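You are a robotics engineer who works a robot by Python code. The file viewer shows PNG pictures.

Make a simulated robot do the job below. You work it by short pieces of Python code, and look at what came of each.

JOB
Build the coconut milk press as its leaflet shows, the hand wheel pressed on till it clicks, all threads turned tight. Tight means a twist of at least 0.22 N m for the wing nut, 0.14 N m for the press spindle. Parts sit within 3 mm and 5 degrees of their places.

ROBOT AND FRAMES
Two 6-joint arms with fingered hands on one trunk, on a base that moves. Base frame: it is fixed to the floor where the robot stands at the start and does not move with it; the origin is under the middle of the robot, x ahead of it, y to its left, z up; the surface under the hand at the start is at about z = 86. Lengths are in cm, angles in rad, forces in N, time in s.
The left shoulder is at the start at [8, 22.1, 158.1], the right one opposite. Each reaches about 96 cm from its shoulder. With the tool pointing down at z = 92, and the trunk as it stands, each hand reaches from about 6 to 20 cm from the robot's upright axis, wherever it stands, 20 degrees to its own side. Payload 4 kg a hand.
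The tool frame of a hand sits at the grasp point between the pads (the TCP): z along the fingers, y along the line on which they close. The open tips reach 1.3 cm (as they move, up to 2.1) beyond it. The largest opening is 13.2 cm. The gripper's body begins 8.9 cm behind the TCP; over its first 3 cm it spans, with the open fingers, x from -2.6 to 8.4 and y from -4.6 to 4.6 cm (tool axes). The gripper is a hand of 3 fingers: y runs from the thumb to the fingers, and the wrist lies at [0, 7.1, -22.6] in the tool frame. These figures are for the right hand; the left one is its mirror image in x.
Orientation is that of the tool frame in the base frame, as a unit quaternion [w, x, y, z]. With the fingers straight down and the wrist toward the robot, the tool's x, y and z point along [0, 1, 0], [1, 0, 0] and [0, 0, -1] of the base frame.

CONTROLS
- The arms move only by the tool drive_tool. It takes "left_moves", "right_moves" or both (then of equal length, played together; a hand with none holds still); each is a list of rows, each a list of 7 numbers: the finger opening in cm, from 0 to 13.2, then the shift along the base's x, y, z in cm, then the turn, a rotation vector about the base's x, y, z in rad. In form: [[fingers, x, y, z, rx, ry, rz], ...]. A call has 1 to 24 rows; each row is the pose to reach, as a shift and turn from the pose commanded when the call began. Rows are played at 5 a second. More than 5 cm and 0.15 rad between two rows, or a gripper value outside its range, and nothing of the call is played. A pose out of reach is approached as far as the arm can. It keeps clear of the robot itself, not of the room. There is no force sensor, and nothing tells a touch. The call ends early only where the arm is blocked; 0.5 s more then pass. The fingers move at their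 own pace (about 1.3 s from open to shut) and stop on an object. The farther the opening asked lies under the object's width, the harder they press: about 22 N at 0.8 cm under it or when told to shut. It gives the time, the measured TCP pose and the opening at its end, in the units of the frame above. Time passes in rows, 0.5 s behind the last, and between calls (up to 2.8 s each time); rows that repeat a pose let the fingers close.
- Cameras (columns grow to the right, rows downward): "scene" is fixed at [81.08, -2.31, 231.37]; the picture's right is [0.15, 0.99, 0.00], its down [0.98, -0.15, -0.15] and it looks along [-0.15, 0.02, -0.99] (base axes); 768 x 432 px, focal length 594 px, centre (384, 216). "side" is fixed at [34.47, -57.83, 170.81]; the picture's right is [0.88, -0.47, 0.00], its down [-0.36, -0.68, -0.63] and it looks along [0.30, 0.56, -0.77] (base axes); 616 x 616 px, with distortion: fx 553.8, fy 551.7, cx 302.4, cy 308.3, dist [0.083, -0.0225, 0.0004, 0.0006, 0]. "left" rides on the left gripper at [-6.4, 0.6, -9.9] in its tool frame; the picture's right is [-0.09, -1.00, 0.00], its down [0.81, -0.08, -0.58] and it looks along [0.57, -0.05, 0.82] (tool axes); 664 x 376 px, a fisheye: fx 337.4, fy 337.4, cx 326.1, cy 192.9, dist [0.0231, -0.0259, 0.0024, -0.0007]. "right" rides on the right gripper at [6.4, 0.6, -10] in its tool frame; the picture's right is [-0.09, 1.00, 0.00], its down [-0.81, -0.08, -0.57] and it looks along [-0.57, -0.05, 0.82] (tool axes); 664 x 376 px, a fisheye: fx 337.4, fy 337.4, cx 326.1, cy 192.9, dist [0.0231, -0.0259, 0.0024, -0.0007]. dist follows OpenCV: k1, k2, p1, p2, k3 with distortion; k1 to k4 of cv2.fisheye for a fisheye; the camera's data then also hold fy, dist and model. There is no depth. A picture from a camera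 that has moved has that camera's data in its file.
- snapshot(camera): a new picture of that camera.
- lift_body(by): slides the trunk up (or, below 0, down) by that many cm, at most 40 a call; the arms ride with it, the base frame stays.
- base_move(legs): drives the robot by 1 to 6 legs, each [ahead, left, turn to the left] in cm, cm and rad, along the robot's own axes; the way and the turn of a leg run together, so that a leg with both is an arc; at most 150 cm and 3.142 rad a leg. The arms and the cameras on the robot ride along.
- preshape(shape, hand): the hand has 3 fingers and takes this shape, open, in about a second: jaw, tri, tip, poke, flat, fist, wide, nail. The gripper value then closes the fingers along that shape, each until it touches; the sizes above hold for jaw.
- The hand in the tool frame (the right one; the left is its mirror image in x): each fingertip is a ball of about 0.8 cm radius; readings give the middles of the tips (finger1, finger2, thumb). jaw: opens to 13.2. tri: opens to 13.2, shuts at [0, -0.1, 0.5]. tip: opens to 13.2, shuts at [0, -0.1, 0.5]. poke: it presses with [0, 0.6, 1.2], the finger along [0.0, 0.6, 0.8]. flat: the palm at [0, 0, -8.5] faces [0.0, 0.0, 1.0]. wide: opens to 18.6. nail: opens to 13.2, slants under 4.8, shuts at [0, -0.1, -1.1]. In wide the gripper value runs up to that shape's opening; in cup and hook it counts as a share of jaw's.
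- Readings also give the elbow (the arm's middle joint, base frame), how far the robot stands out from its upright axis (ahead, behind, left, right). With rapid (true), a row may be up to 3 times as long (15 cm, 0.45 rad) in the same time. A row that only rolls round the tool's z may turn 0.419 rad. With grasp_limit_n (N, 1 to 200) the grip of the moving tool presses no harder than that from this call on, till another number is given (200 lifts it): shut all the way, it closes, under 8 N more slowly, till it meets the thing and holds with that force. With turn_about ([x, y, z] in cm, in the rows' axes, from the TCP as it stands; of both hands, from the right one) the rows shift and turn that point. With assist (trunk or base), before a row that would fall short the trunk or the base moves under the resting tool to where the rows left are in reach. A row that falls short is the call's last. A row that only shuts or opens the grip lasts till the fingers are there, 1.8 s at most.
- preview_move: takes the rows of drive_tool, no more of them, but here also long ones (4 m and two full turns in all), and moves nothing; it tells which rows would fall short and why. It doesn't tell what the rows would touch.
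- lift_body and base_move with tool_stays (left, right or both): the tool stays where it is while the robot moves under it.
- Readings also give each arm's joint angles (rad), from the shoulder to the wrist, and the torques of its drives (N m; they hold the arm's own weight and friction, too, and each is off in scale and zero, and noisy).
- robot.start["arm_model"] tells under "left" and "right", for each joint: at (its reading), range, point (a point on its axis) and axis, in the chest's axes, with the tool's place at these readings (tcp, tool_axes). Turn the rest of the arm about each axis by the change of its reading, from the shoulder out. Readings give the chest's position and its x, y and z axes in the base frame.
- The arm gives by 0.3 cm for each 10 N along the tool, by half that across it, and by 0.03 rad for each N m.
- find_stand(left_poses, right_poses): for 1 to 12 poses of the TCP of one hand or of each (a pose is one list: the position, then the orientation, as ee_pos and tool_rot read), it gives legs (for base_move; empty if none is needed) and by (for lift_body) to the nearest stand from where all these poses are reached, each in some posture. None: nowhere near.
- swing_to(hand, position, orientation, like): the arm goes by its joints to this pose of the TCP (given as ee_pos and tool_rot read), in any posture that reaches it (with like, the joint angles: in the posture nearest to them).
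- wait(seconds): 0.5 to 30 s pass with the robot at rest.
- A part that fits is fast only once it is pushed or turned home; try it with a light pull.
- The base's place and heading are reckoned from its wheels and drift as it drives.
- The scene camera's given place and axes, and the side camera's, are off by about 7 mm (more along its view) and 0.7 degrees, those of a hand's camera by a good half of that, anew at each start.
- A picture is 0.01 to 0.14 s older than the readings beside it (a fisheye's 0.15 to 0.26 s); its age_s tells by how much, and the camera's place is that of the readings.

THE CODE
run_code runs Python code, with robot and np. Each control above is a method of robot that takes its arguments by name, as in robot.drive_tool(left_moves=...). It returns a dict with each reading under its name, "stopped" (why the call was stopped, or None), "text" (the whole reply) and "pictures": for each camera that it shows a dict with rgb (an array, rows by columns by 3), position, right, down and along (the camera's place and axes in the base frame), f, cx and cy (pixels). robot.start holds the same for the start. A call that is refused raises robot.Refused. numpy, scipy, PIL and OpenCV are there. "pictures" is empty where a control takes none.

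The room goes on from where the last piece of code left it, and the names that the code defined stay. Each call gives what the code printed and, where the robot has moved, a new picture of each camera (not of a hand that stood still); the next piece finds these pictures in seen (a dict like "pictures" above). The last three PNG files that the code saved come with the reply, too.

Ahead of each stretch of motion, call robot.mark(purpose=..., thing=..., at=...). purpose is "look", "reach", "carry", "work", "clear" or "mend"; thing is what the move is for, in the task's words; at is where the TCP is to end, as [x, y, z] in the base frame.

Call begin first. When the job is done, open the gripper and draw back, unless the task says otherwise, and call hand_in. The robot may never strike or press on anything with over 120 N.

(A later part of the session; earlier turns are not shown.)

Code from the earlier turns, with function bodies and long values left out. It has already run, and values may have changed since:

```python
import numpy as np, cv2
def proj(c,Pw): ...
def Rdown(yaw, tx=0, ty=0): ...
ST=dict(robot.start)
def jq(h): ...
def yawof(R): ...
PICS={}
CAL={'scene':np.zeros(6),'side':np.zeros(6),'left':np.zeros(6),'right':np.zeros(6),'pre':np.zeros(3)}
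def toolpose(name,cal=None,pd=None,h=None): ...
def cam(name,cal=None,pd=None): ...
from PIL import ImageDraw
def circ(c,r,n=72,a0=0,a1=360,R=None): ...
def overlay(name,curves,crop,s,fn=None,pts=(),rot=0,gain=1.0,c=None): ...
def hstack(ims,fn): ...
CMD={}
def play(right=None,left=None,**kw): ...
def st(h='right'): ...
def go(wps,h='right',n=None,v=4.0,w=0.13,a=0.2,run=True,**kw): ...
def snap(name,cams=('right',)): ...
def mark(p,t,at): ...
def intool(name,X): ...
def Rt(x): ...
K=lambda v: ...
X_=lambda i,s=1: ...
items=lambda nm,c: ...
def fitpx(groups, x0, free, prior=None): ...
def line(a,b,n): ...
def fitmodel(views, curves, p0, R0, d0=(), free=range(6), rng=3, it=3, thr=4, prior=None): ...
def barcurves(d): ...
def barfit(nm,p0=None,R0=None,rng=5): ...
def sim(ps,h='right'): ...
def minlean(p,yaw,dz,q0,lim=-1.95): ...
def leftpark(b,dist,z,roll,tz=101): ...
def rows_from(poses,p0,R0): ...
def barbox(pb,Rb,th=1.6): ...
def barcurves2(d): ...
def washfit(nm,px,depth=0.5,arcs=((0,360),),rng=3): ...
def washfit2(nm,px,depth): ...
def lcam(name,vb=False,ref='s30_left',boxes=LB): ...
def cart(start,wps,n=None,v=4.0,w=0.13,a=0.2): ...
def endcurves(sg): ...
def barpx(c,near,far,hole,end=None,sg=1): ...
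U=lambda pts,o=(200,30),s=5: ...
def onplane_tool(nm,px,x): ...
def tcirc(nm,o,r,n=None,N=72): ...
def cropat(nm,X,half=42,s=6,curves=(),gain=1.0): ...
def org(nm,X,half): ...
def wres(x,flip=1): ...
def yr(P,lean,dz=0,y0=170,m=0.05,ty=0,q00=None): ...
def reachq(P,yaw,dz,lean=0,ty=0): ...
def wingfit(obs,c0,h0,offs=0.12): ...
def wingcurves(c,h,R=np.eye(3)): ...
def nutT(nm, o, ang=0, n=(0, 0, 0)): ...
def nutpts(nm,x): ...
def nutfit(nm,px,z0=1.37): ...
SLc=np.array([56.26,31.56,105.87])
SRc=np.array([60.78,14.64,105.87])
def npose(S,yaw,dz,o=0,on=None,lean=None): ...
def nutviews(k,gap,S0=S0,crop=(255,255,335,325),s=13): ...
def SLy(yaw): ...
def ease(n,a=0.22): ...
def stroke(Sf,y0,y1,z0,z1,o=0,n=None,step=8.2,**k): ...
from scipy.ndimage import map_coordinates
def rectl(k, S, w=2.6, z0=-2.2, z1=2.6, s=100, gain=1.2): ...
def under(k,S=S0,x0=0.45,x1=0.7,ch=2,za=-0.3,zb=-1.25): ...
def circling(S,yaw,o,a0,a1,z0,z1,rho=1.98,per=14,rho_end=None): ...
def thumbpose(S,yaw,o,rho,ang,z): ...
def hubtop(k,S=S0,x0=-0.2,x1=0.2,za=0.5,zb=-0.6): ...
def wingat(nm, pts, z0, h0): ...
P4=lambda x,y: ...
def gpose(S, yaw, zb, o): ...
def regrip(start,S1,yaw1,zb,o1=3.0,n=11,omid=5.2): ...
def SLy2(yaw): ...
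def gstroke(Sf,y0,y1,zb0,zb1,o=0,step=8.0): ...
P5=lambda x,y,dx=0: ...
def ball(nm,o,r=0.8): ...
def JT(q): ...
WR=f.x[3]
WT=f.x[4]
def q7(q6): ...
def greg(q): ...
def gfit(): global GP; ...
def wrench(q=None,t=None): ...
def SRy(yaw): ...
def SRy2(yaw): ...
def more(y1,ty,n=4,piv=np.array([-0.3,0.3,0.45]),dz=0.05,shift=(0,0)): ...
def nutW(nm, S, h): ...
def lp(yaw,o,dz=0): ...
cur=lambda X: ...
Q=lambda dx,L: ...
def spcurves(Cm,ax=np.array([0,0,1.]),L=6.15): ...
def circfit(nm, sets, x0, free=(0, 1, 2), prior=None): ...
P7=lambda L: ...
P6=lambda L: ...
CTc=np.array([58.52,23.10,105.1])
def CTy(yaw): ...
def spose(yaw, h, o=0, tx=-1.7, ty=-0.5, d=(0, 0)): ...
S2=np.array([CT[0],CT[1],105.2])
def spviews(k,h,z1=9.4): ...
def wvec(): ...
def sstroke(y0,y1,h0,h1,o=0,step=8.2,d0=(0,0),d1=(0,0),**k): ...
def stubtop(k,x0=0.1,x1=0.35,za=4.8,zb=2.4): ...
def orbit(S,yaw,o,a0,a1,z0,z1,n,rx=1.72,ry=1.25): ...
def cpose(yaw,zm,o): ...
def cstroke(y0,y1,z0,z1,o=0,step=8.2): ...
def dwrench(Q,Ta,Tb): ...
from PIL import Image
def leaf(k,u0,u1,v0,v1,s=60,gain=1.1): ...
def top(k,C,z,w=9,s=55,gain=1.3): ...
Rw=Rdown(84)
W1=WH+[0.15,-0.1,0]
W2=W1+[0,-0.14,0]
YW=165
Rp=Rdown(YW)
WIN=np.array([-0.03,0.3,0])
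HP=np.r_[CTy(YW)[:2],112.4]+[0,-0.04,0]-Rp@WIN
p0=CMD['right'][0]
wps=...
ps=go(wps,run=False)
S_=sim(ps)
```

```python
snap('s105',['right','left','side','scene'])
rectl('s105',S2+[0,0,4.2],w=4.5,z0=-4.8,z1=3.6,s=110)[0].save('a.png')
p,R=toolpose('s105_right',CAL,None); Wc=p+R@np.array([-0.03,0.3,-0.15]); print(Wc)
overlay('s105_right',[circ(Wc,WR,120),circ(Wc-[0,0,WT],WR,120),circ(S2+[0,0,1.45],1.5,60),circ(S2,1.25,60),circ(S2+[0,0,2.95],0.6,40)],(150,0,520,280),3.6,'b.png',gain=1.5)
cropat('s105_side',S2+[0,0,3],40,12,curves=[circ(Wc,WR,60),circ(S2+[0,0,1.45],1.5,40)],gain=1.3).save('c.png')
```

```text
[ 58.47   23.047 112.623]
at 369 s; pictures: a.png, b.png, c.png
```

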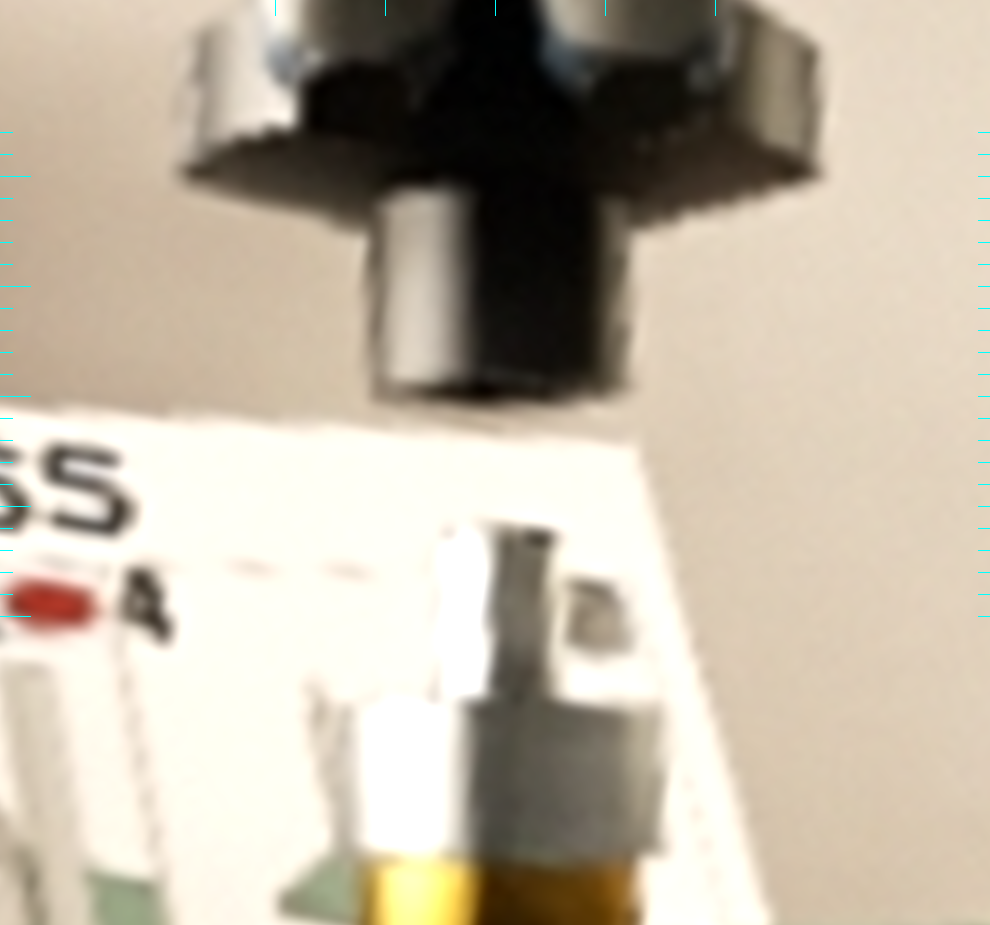

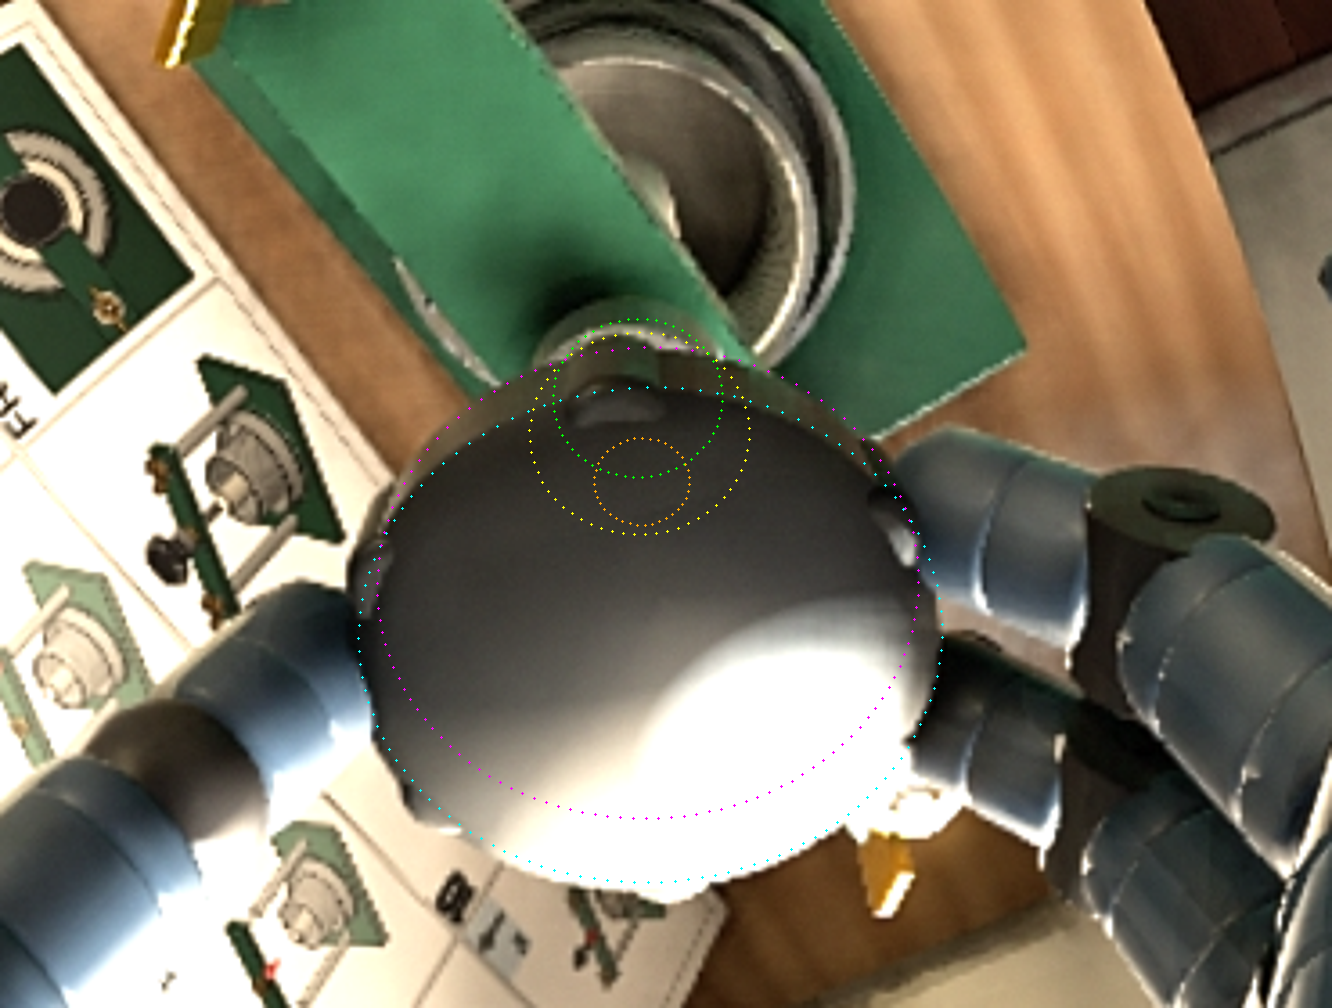

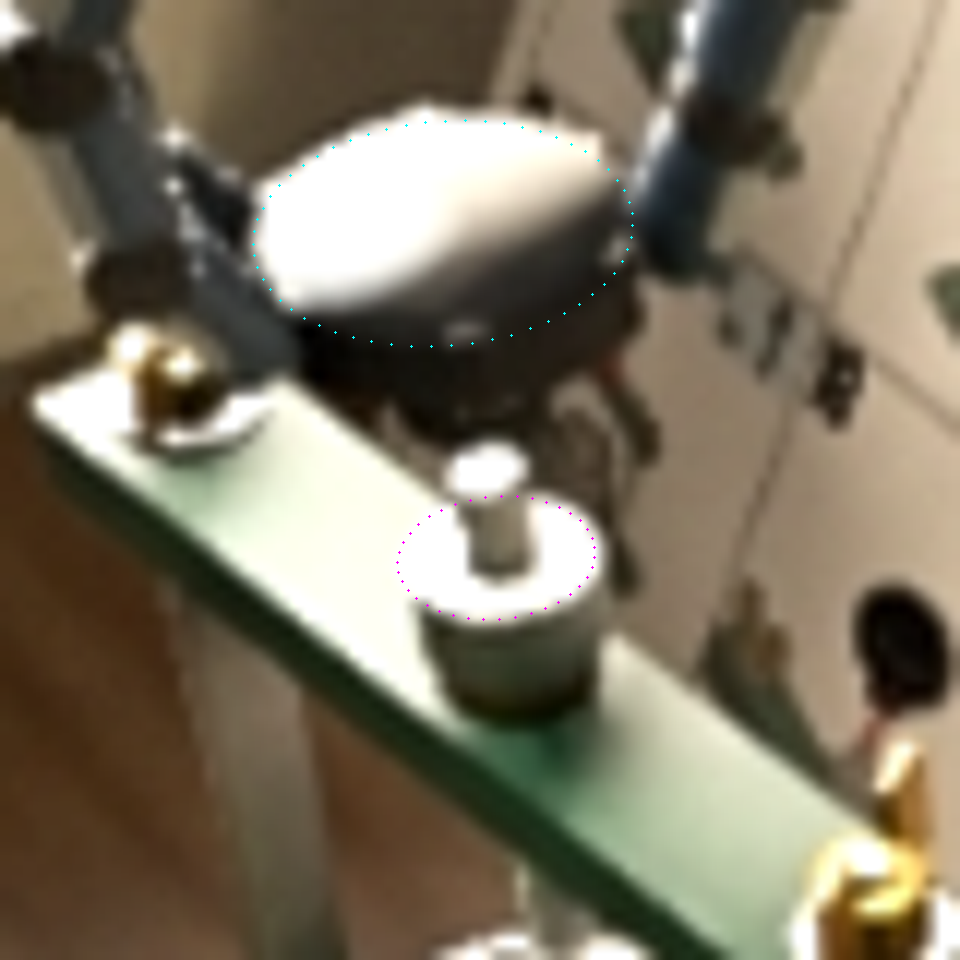

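```python
from scipy.ndimage import gaussian_filter
def edgepts(nm,C,r,angs,span=7,sm=0.7,sign=0):
    c=cam(nm); g=gaussian_filter(PICS[nm]['rgb'].astype(float).mean(2)**0.5,sm); out=[]
    for a in np.radians(angs):
        u=np.array([np.cos(a),np.sin(a),0]); A=proj(c,C+u*r)[0]; B=proj(c,C+u*(r+0.1))[0]; d=(B-A)/np.linalg.norm(B-A)
        t=np.arange(-span,span,0.1); P=A+t[:,None]*d; v=map_coordinates(g,[P[:,1]-0.5,P[:,0]-0.5],order=3); gr=np.gradient(v)
        i=np.argmax(np.abs(gr) if sign==0 else gr*sign); out.append(P[i])
    return np.array(out)
def showpts(nm,sets,crop,s,fn,gain=1.6,curves=()):
    im=overlay(nm,list(curves),crop,s,gain=gain); d=ImageDraw.Draw(im)
    for P in sets:
        for u,v in (P-crop[:2])*s: d.ellipse([u-2,v-2,u+2,v+2],fill='red')
    im.save(fn)
# headings: tool +x at 255, ribs at 255+60k
nm='s105_right'
Pfar=edgepts(nm,Wc,WR,list(range(30,62,5))+list(range(92,122,5)),span=4)
Pnear=edgepts(nm,Wc-[0,0,WT],WR,list(range(207,222,4))+list(range(282,304,4)),span=4)
Pcol=edgepts(nm,S2,1.5,list(range(215,300,8)),span=4)
Pcol2=edgepts(nm,S2+[0,0,1.45],1.5,list(range(225,290,8)),span=3,sign=-1)
showpts(nm,[Pfar,Pnear,Pcol,Pcol2],(235,65,425,260),6,'a.png',gain=2.0,curves=[circ(S2,1.5,60),circ(S2+[0,0,1.45],1.5,60)])
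xw=circfit(nm,[(Pfar,0,WR),(Pnear,-WT,WR)],np.r_[Wc,0,0],free=(0,1))
xc=circfit(nm,[(Pcol,0,1.5),(Pcol2,1.45,1.5)],np.r_[S2,0,0],free=(0,1))
for nm,C in (('s104_right',W2+[-0.2,0.25,-0.05]),):
    Pf=edgepts(nm,C,WR,list(range(310,342,5))+list(range(10,42,5)),span=5); Pn=edgepts(nm,C-[0,0,WT],WR,list(range(128,162,5))+list(range(190,222,5)),span=4,sign=1); Pt=edgepts(nm,C,WR,list(range(150,162,3))+list(range(190,222,5)),span=4,sign=1)
    showpts(nm,[Pf,Pn,Pt],(235,65,425,260),6,'b.png',gain=1.5)
    circfit(nm,[(Pf,0,WR),(Pn,-WT,WR),(Pt,0,WR)],np.r_[C,0,0],free=(0,1,2))
```

```text
s105_right [ 58.54  23.07 112.62] tilt [0. 0.] tool [-0.07  0.24 -0.15] rms 2.00
s105_right [ 58.62  23.08 105.2 ] tilt [0. 0.] tool [-0.1   0.09  7.27] rms 1.85
s104_right [ 67.29 -39.99  89.66] tilt [0. 0.] tool [-0.01  0.3  -0.25] rms 0.43
at 369 s; pictures: a.png, b.png
```

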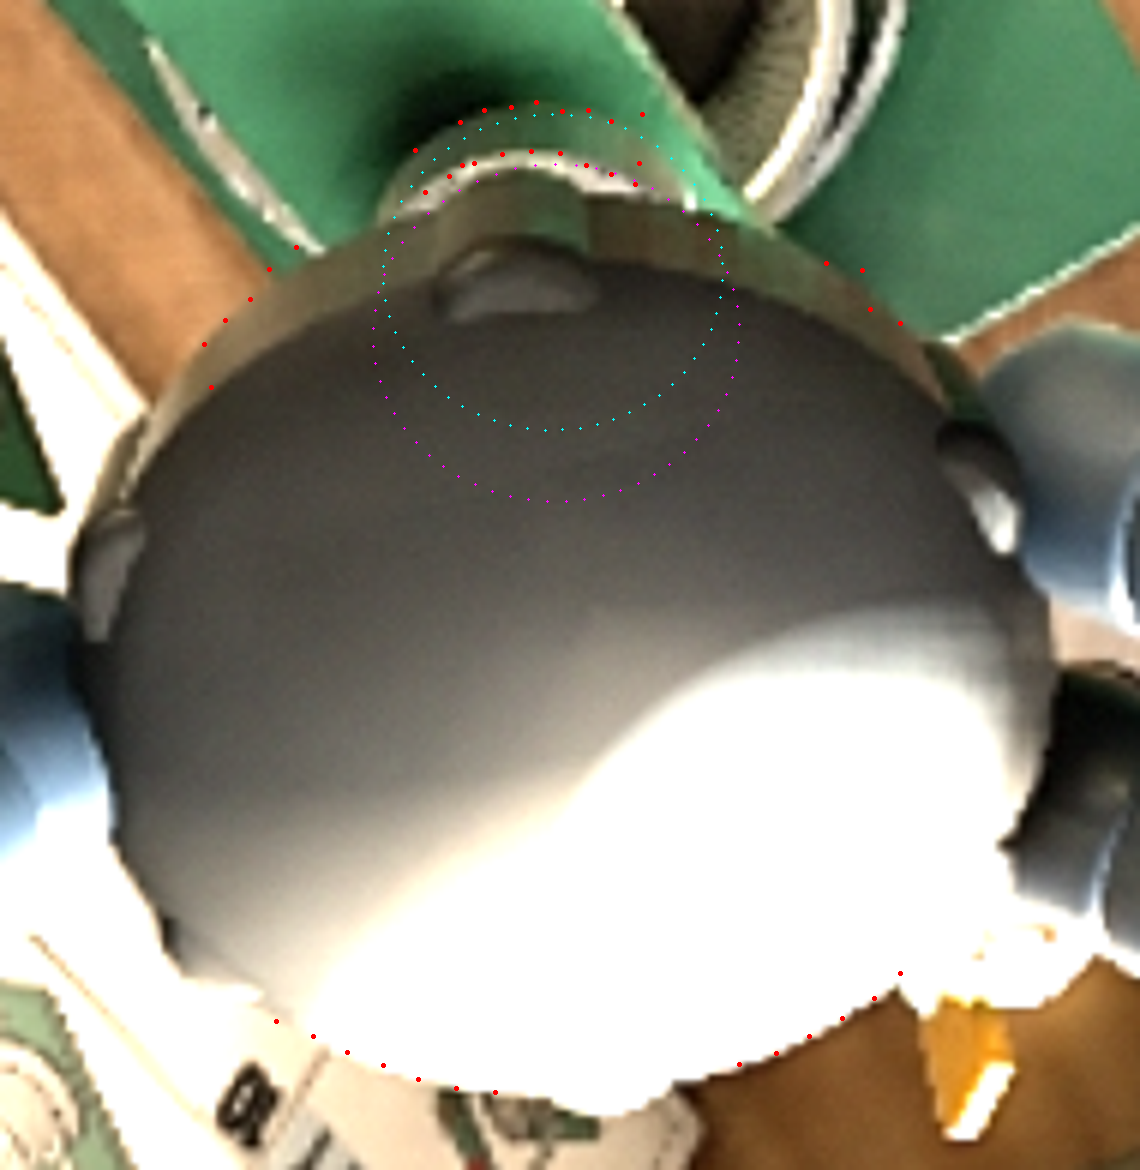

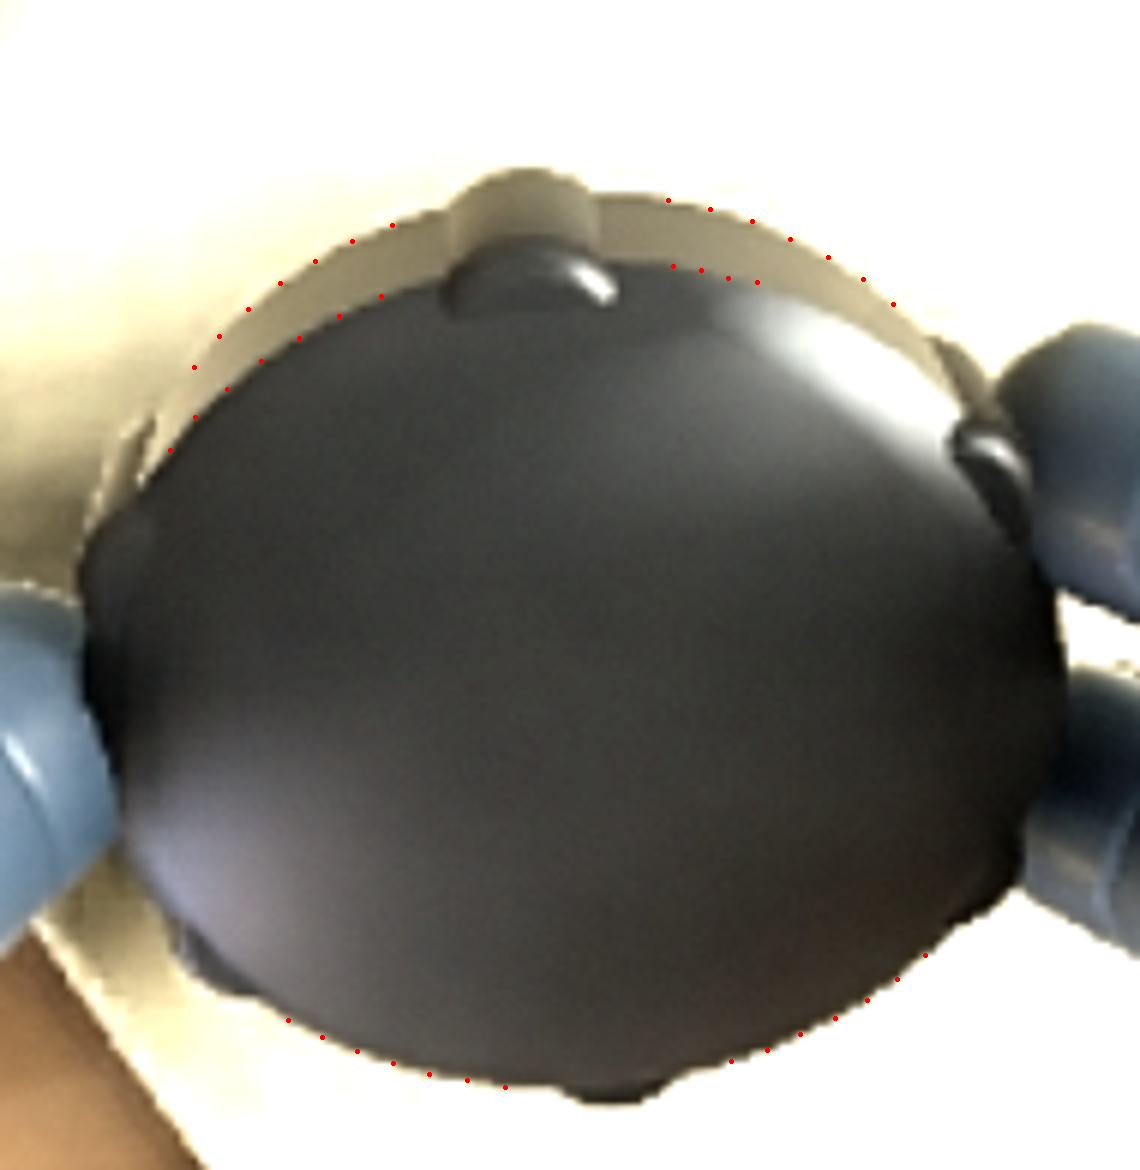

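```python
nm='s105_right'
good=lambda P,idx:P[idx]
Pc=np.array([[415,150],[460,122],[484,110],[511,107],[536,102],[562,108],[588,111],[611,121]])/6+[235,65]
Pc2=np.array([[425,192],[449,176],[462,165],[474,163],[502,154],[531,151],[560,153],[586,165],[611,174],[635,184]])/6+[235,65]
xc=circfit(nm,[(Pc,0,1.5),(Pc2,1.45,1.5)],np.r_[S2,0,0],free=(0,1))
Pn=np.array([[296,247],[269,269],[250,299],[225,320],[204,344],[826,263],[900,323]])/6+[235,65]
xw=circfit(nm,[(Pfar,0,WR),(Pn,-WT,WR)],np.r_[Wc,0,0],free=(0,1,2))
P1=CMD['right'][0]+np.array([0.17,-0.04,-0.9])
go([(P1,Rp,4.0)],n=3); print(wrench())
```

```text
s105_right [ 58.66  23.04 105.2 ] tilt [0. 0.] tool [-0.08  0.04  7.27] rms 0.41
s105_right [ 58.51  22.94 112.84] tilt [0. 0.] tool [ 0.06  0.23 -0.36] rms 0.73
t 369.5 right [ 59.16  22.79 111.67] yaw 164.9 err [ 0.19 -0.12  0.17] [ 3. 10. -2.] open 4.91 q [-0.75  0.51  1.38 -0.64 -1.59 -2.05] chest 158.13
F [0.  0.  0.2] twist(cw) 0.02
at 369 s; pictures: scene, right, side
```

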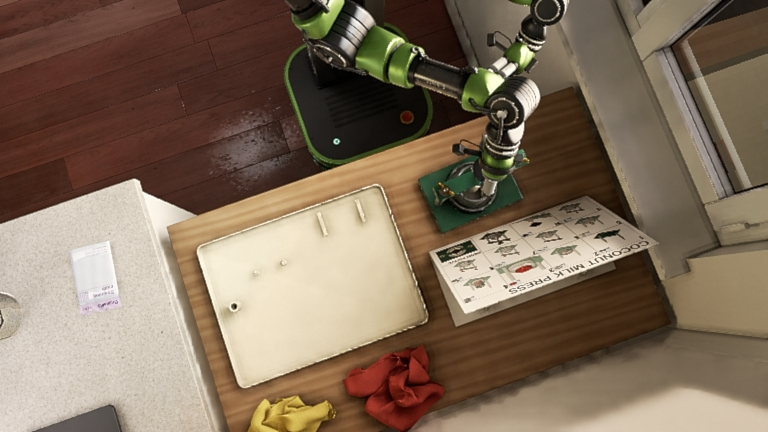

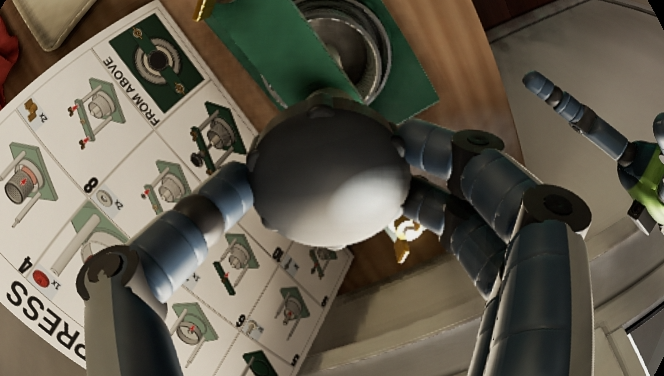

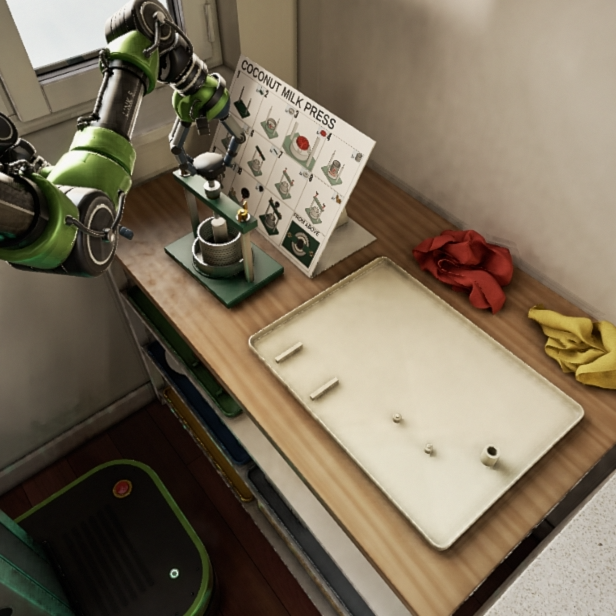

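```python
snap('s106',['right','left','side'])
rectl('s106',S2+[0,0,3.2],w=3.5,z0=-3.6,z1=3.6,s=130,gain=1.0)[0].save('a.png')
p,R=toolpose('s106_right',CAL,None); Wc=p+R@np.array([-0.02,0.23,-0.25]); print(Wc)
SC=np.r_[xc[:2],105.2]
overlay('s106_right',[circ(Wc,WR,120),circ(Wc-[0,0,WT],WR,120),circ(SC+[0,0,1.45],1.5,60),circ(SC,1.5,60)],(235,55,425,255),5.5,'b.png',gain=1.8)
cropat('s106_side',S2+[0,0,3],32,15,curves=[circ(Wc,WR,60),circ(SC+[0,0,1.45],1.5,40),circ(Wc-[0,0,3.2],1.2,40)],gain=1.3).save('c.png')
```

```text
[ 58.946  22.869 111.922]
at 369 s; pictures: a.png, b.png, c.png
```

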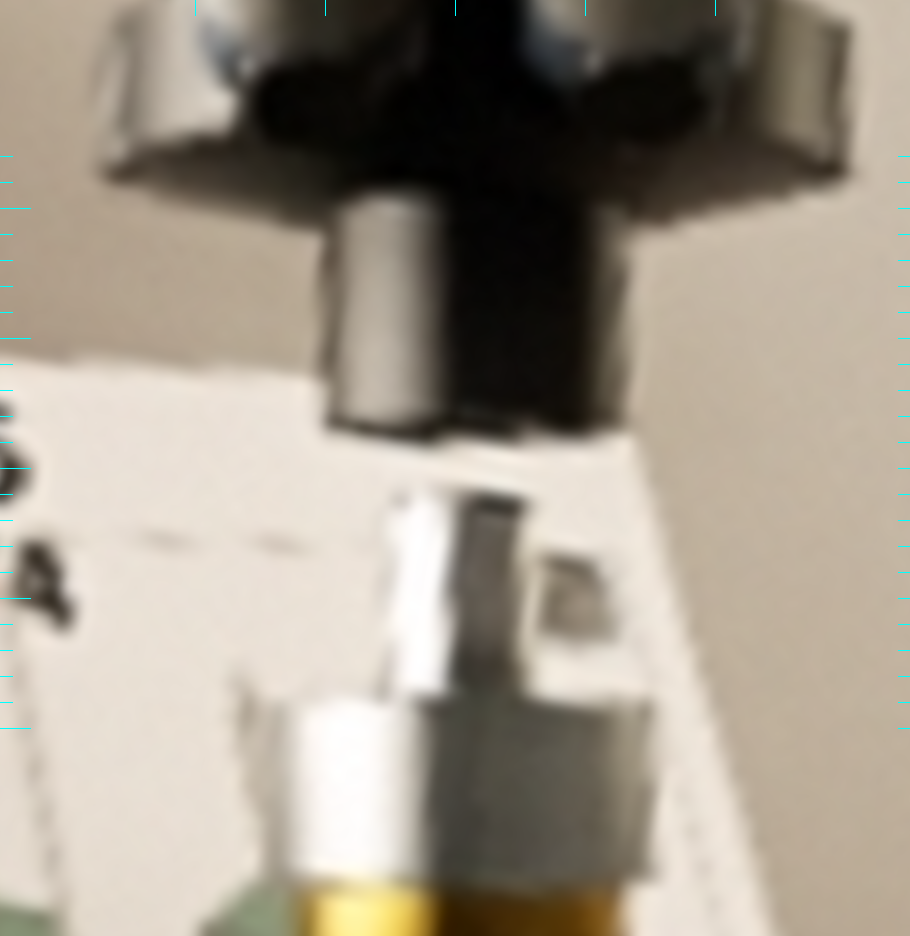

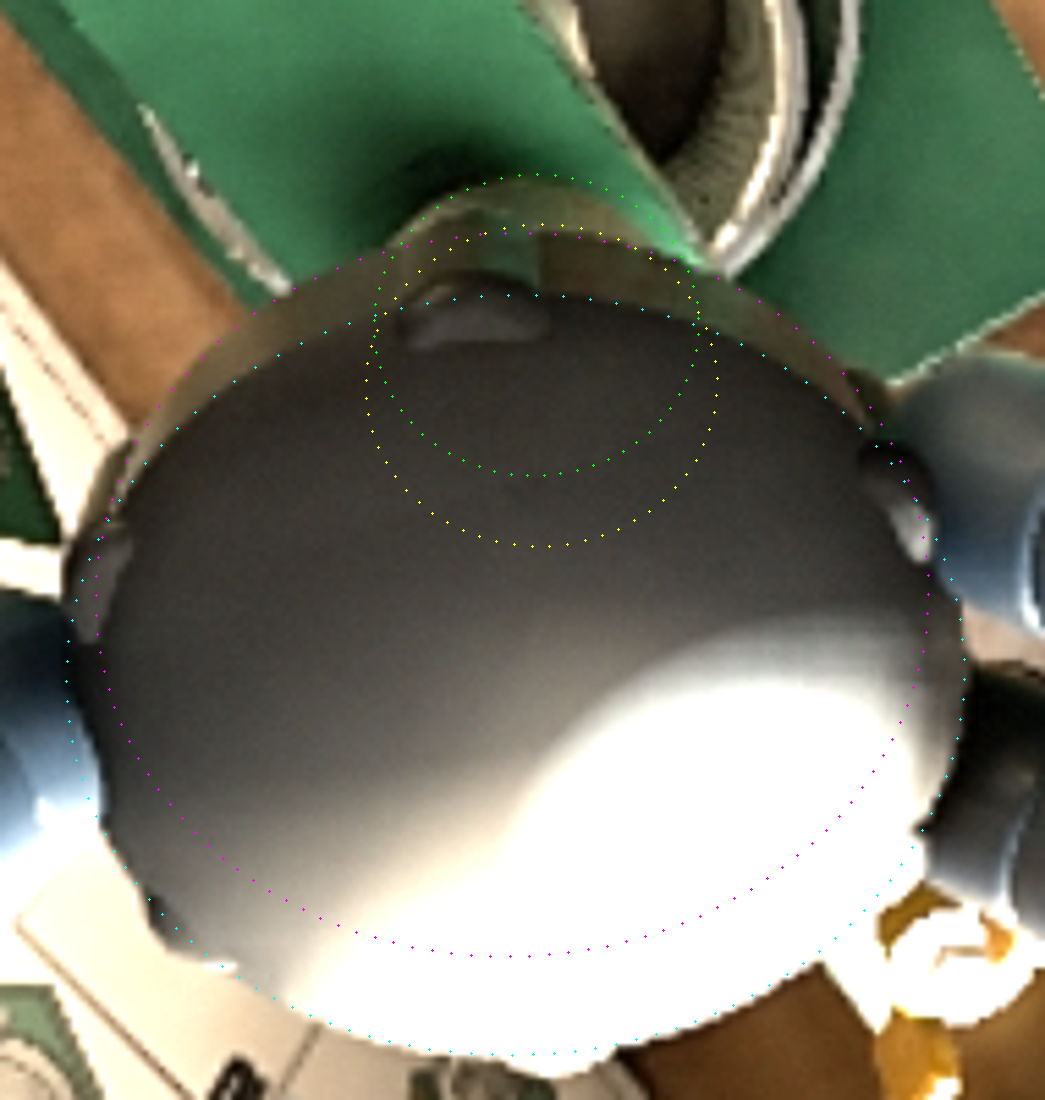

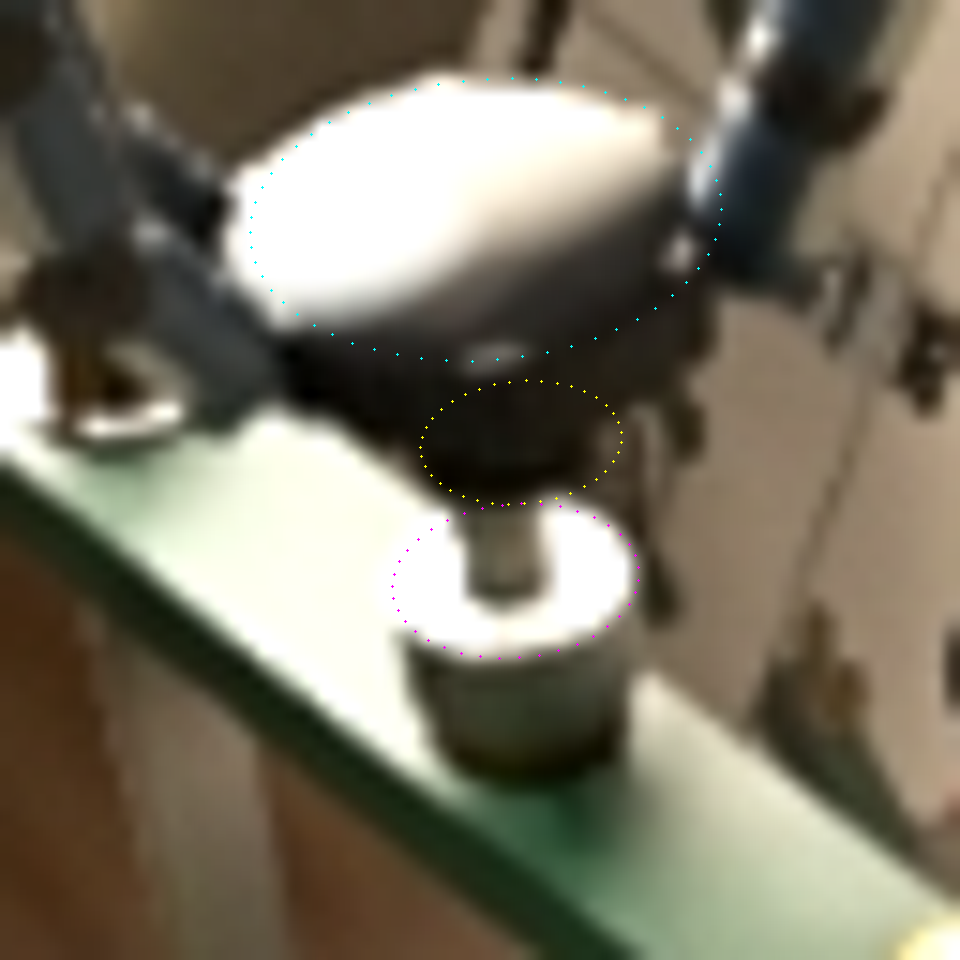

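```python
ub=(SLc-SRc)[:2]; ub=np.r_[ub/np.linalg.norm(ub),0]; nb=np.array([ub[1],-ub[0],0]); print(ub,nb,SLc,SRc)
def barview(k,z,s=80,gain=1.5):
    c=cam(k); a=np.arange(-4,4,1/s); b=np.arange(3,-10,-1/s); A,B=np.meshgrid(a,b)
    P=np.r_[SC[:2],z]+A.reshape(-1,1)*nb+B.reshape(-1,1)*ub; uv=proj(c,P); im=PICS[k]['rgb'].astype(float)
    o=np.stack([map_coordinates(im[...,i],[uv[:,1]-0.5,uv[:,0]-0.5],order=3).reshape(A.shape) for i in range(3)],-1)
    I=Image.fromarray(np.clip(o*gain,0,255).astype(np.uint8)); d=ImageDraw.Draw(I)
    for x in (-2,0,2): d.line([(x+4)*s,0,(x+4)*s,I.height],fill='cyan')
    return I,o,a,b
ims=[]
for k in ('s105_right','s106_right'):
    I,o,a,b=barview(k,104.3); ims.append(I)
    g=o[...,1]-o[...,0]
    for b0,b1 in ((-3,-4),(-4.5,-6)):
        pr=g[(b<b0)&(b>b1)].mean(0); gr=np.gradient(gaussian_filter(pr,2)); print(k,b0,a[np.argmax(gr*(a<0))].round(2),a[np.argmin(gr*(a>0))].round(2))
hstack(ims,'a.png')
for k,C in (('s105_right',SC),('s106_right',SC)):
    P=edgepts(k,C,1.5,list(range(222,280,6)),span=3.0); circfit(k,[(P,0,1.5)],np.r_[C,0,0],free=(0,1))
    showpts(k,[P],(280,70,380,130),10,'b.png' if '105' in k else 'c.png',gain=2.2,curves=[circ(C,1.5,90)])
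```

```text
[-0.258  0.966  0.   ] [0.966 0.258 0.   ] [ 56.26  31.56 105.72] [ 60.78  14.64 105.82]
s105_right -3 -1.76 2.19
s105_right -4.5 -1.77 2.19
s106_right -3 -1.57 2.33
s106_right -4.5 -1.57 2.33
s105_right [ 58.67  23.05 105.2 ] tilt [0. 0.] tool [-0.08  0.03  7.27] rms 0.35
s106_right [ 58.79  23.04 105.2 ] tilt [0. 0.] tool [-0.15  0.36  6.47] rms 0.81
at 369 s; pictures: a.png, b.png, c.png
```

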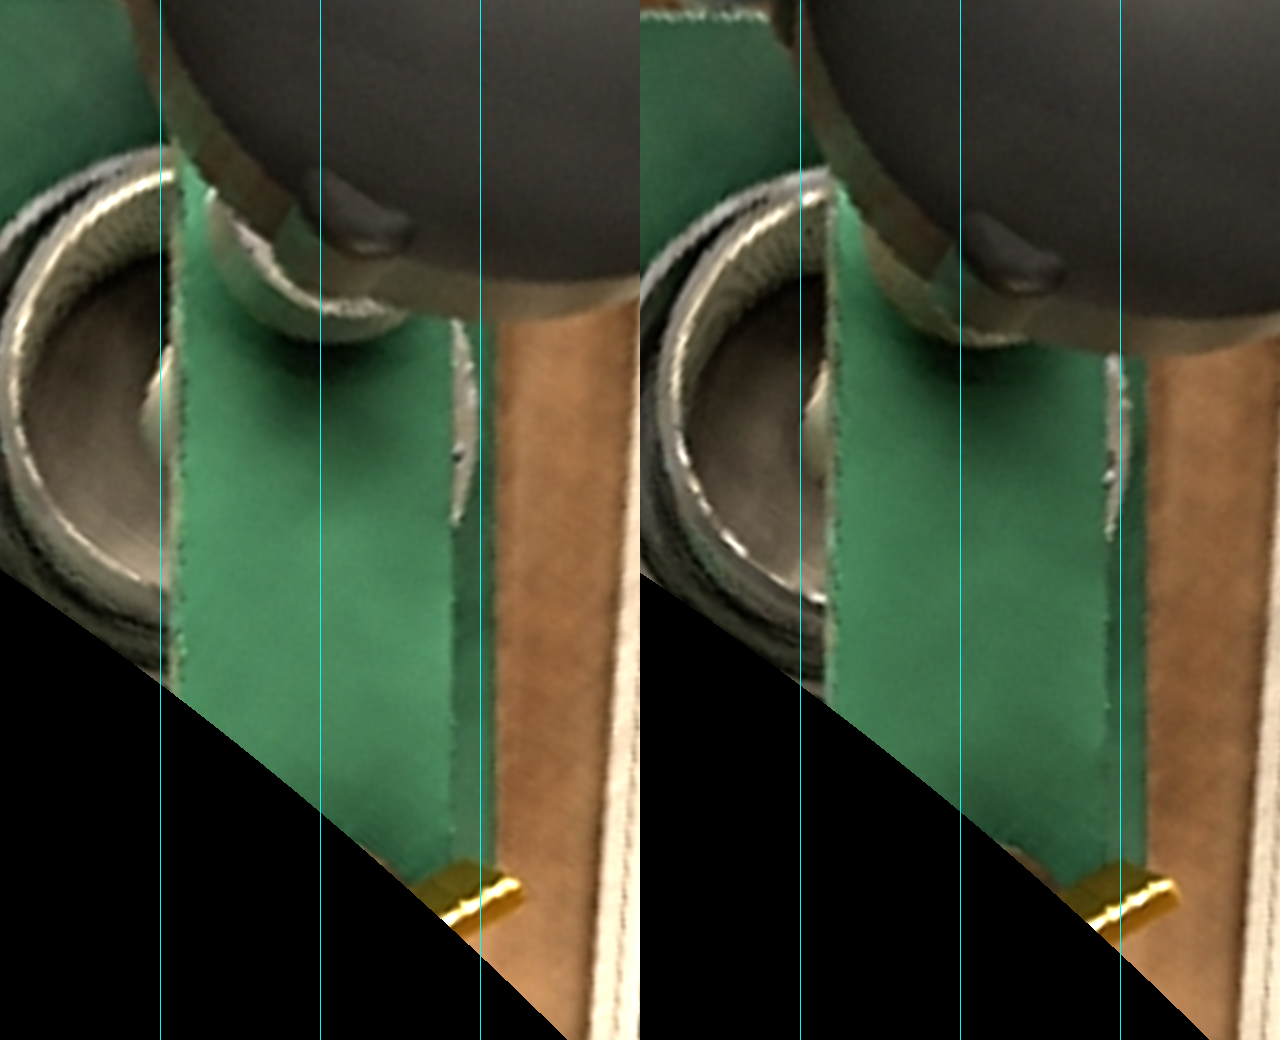

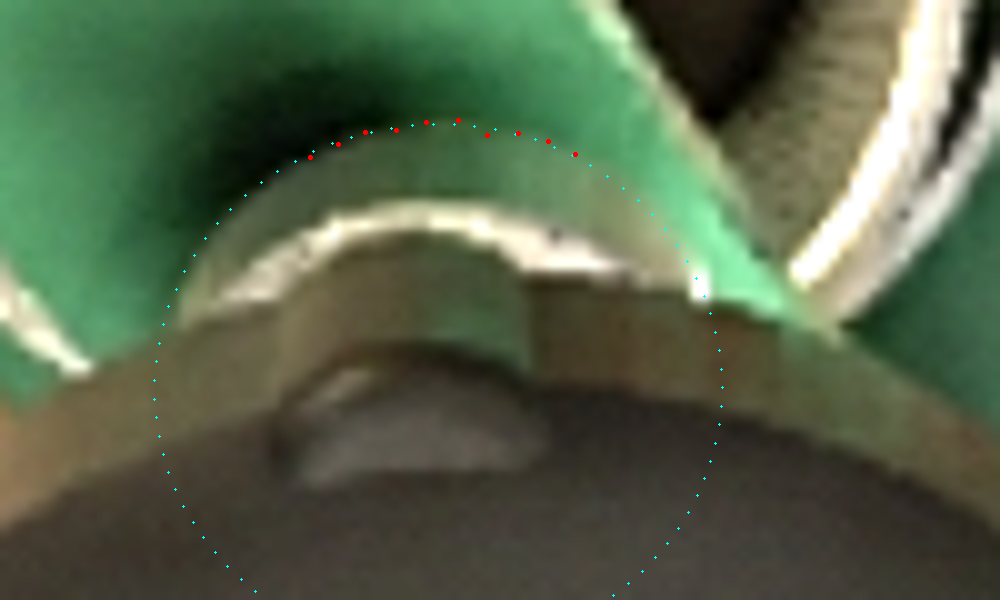

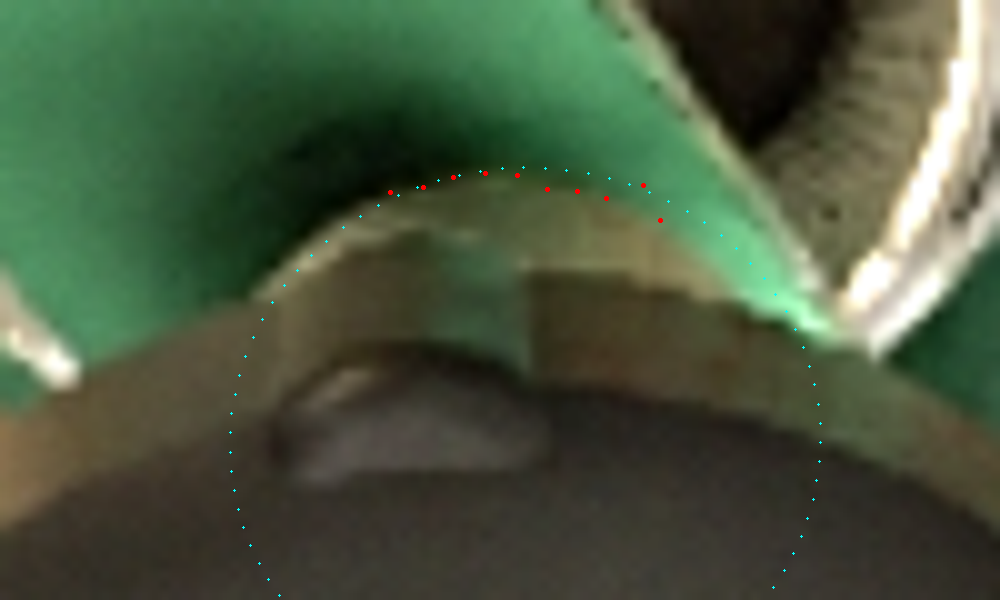

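```python
P2=CMD['right'][0]+np.array([-0.09,0.11,0])
play(right=[(P2+[0,0,dz],Rp,4.0) for dz in (-0.25,-0.5,-0.75,-1.0)]); st(); print(wrench(),ST['right_fingertips'])
```

```text
t 370.6 right [ 58.85  23.03 110.6 ] yaw 164.9 err [-0.03  0.01  0.1 ] [-0. 10. -2.] open 4.86 q [-0.75  0.51  1.35 -0.64 -1.57 -2.03] chest 158.13
F [ 1.4  1.  -0.4] twist(cw) 0.02 [[1.25, 3.31, 0.57], [-1.17, 3.27, 0.49], [0.0, -3.28, 0.31]]
at 371 s; pictures: scene, right, side
```

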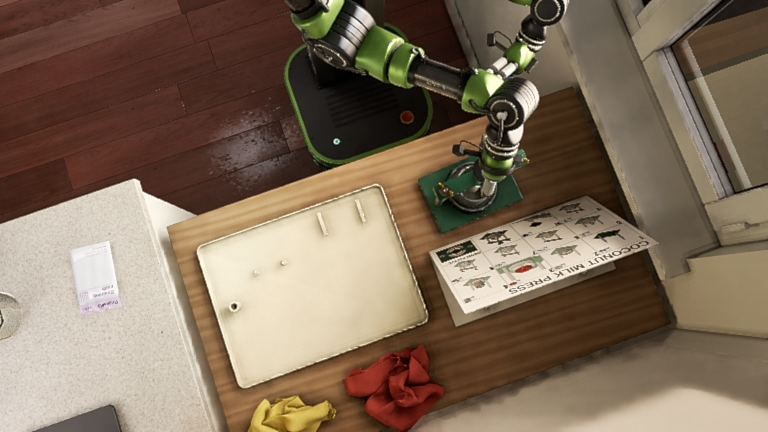

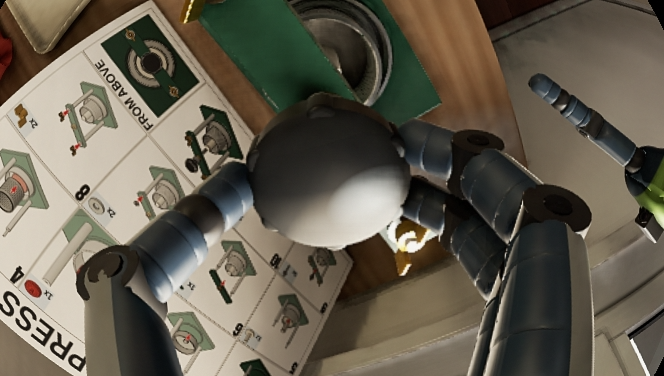

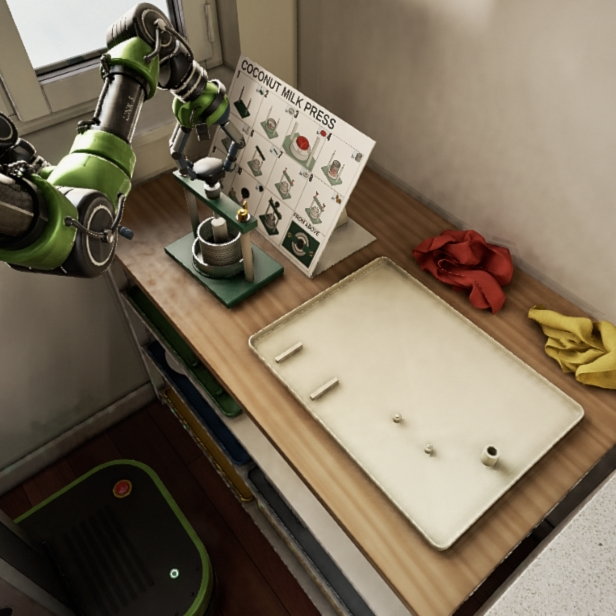

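```python
snap('s107',['right','left','side'])
rectl('s107',S2+[0,0,3.2],w=3.5,z0=-3.6,z1=3.6,s=130,gain=1.0)[0].save('a.png'); print(wvec())
```

```text
[ 1.4    0.973 -0.384 -0.006 -0.005 -0.019]
at 371 s; pictures: a.png
```

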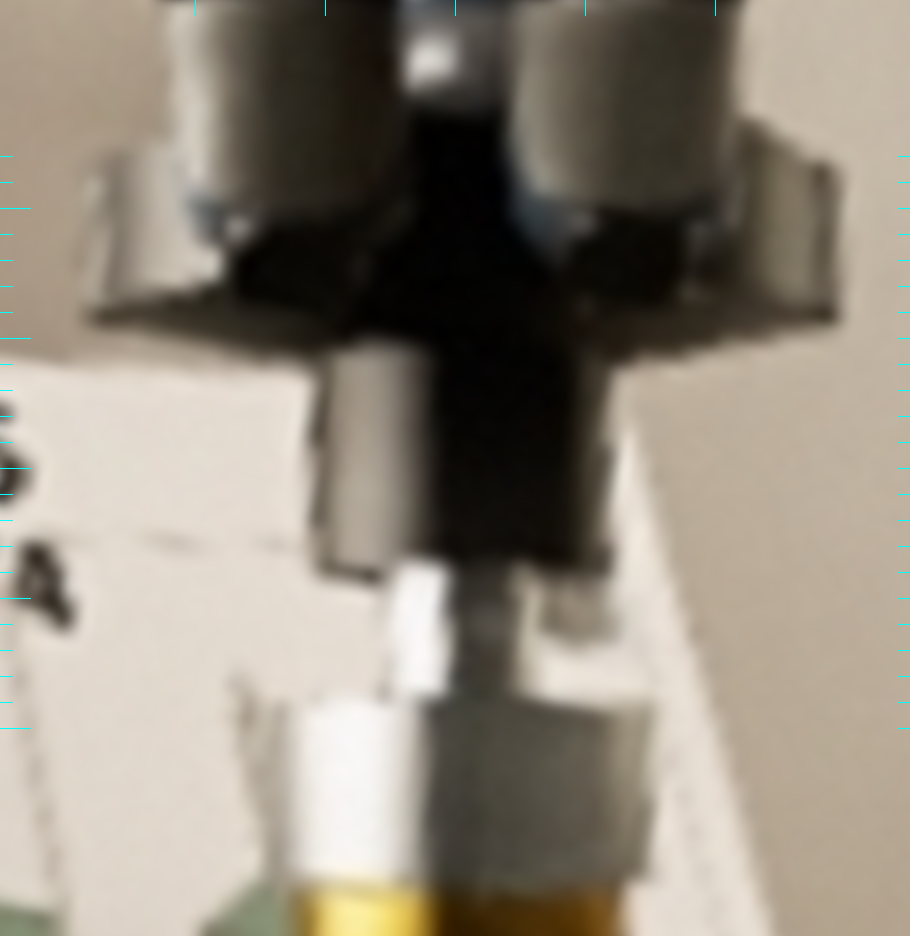

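```python
P3=CMD['right'][0].copy()
mark('work','hand wheel',P3-[0,0,1.0])
play(right=[(P3+[0,0,dz],Rp,4.0) for dz in (-0.3,-0.6,-0.9,-1.15,-1.35)]); st(); print(wrench(),ST['right_fingertips'])
```

```text
t 372.0 right [ 58.85  23.   109.7 ] yaw 164.9 err [-0.03 -0.02  0.55] [ 4.  8. -2.] open 4.86 q [-0.75  0.5   1.33 -0.63 -1.55 -2.02] chest 158.18
F [ 4.1  2.4 -9.4] twist(cw) 0.02 [[1.25, 3.31, 0.57], [-1.17, 3.27, 0.49], [-0.04, -3.06, 0.25]]
at 372 s; pictures: scene, right, side
```

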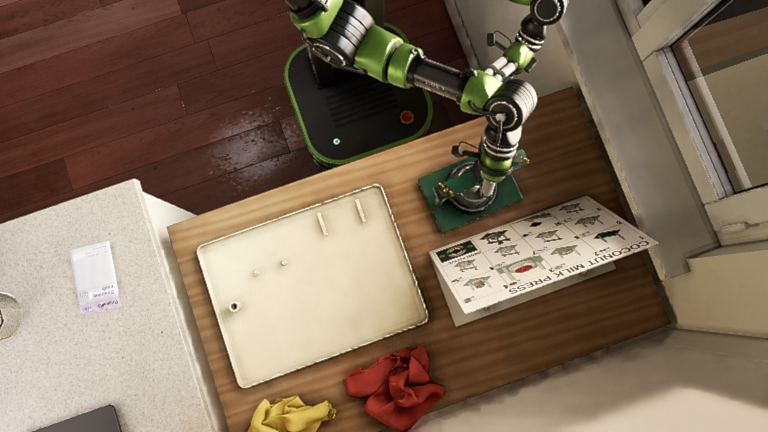

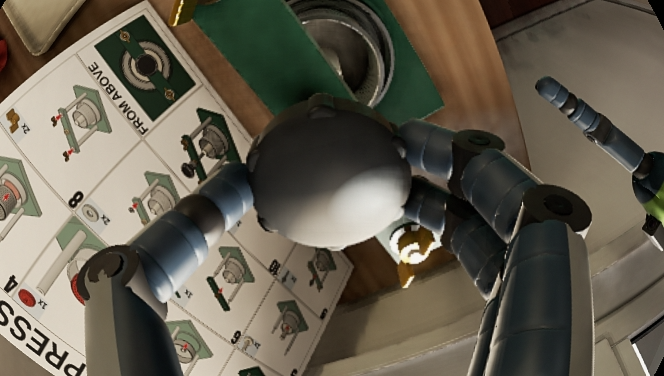

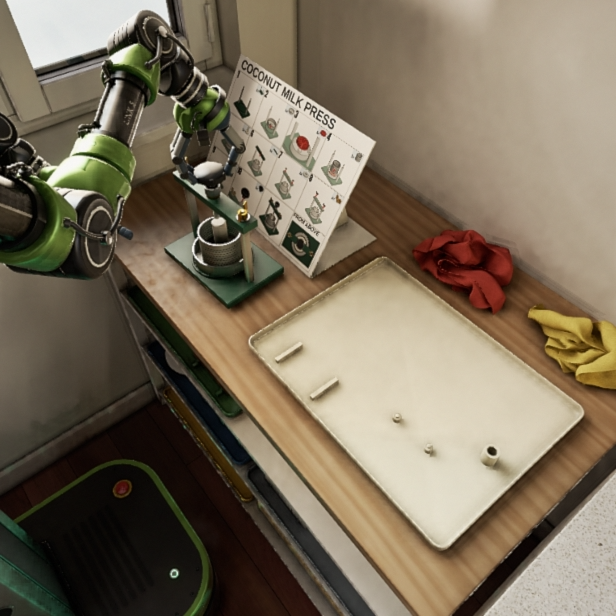

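```python
snap('s108',['right','left','side'])
rectl('s108',S2+[0,0,3.2],w=3.5,z0=-3.6,z1=3.6,s=130,gain=1.0)[0].save('a.png'); print(wvec())
```

```text
[ 4.057  2.386 -9.375  0.001  0.011 -0.024]
at 372 s; pictures: a.png
```

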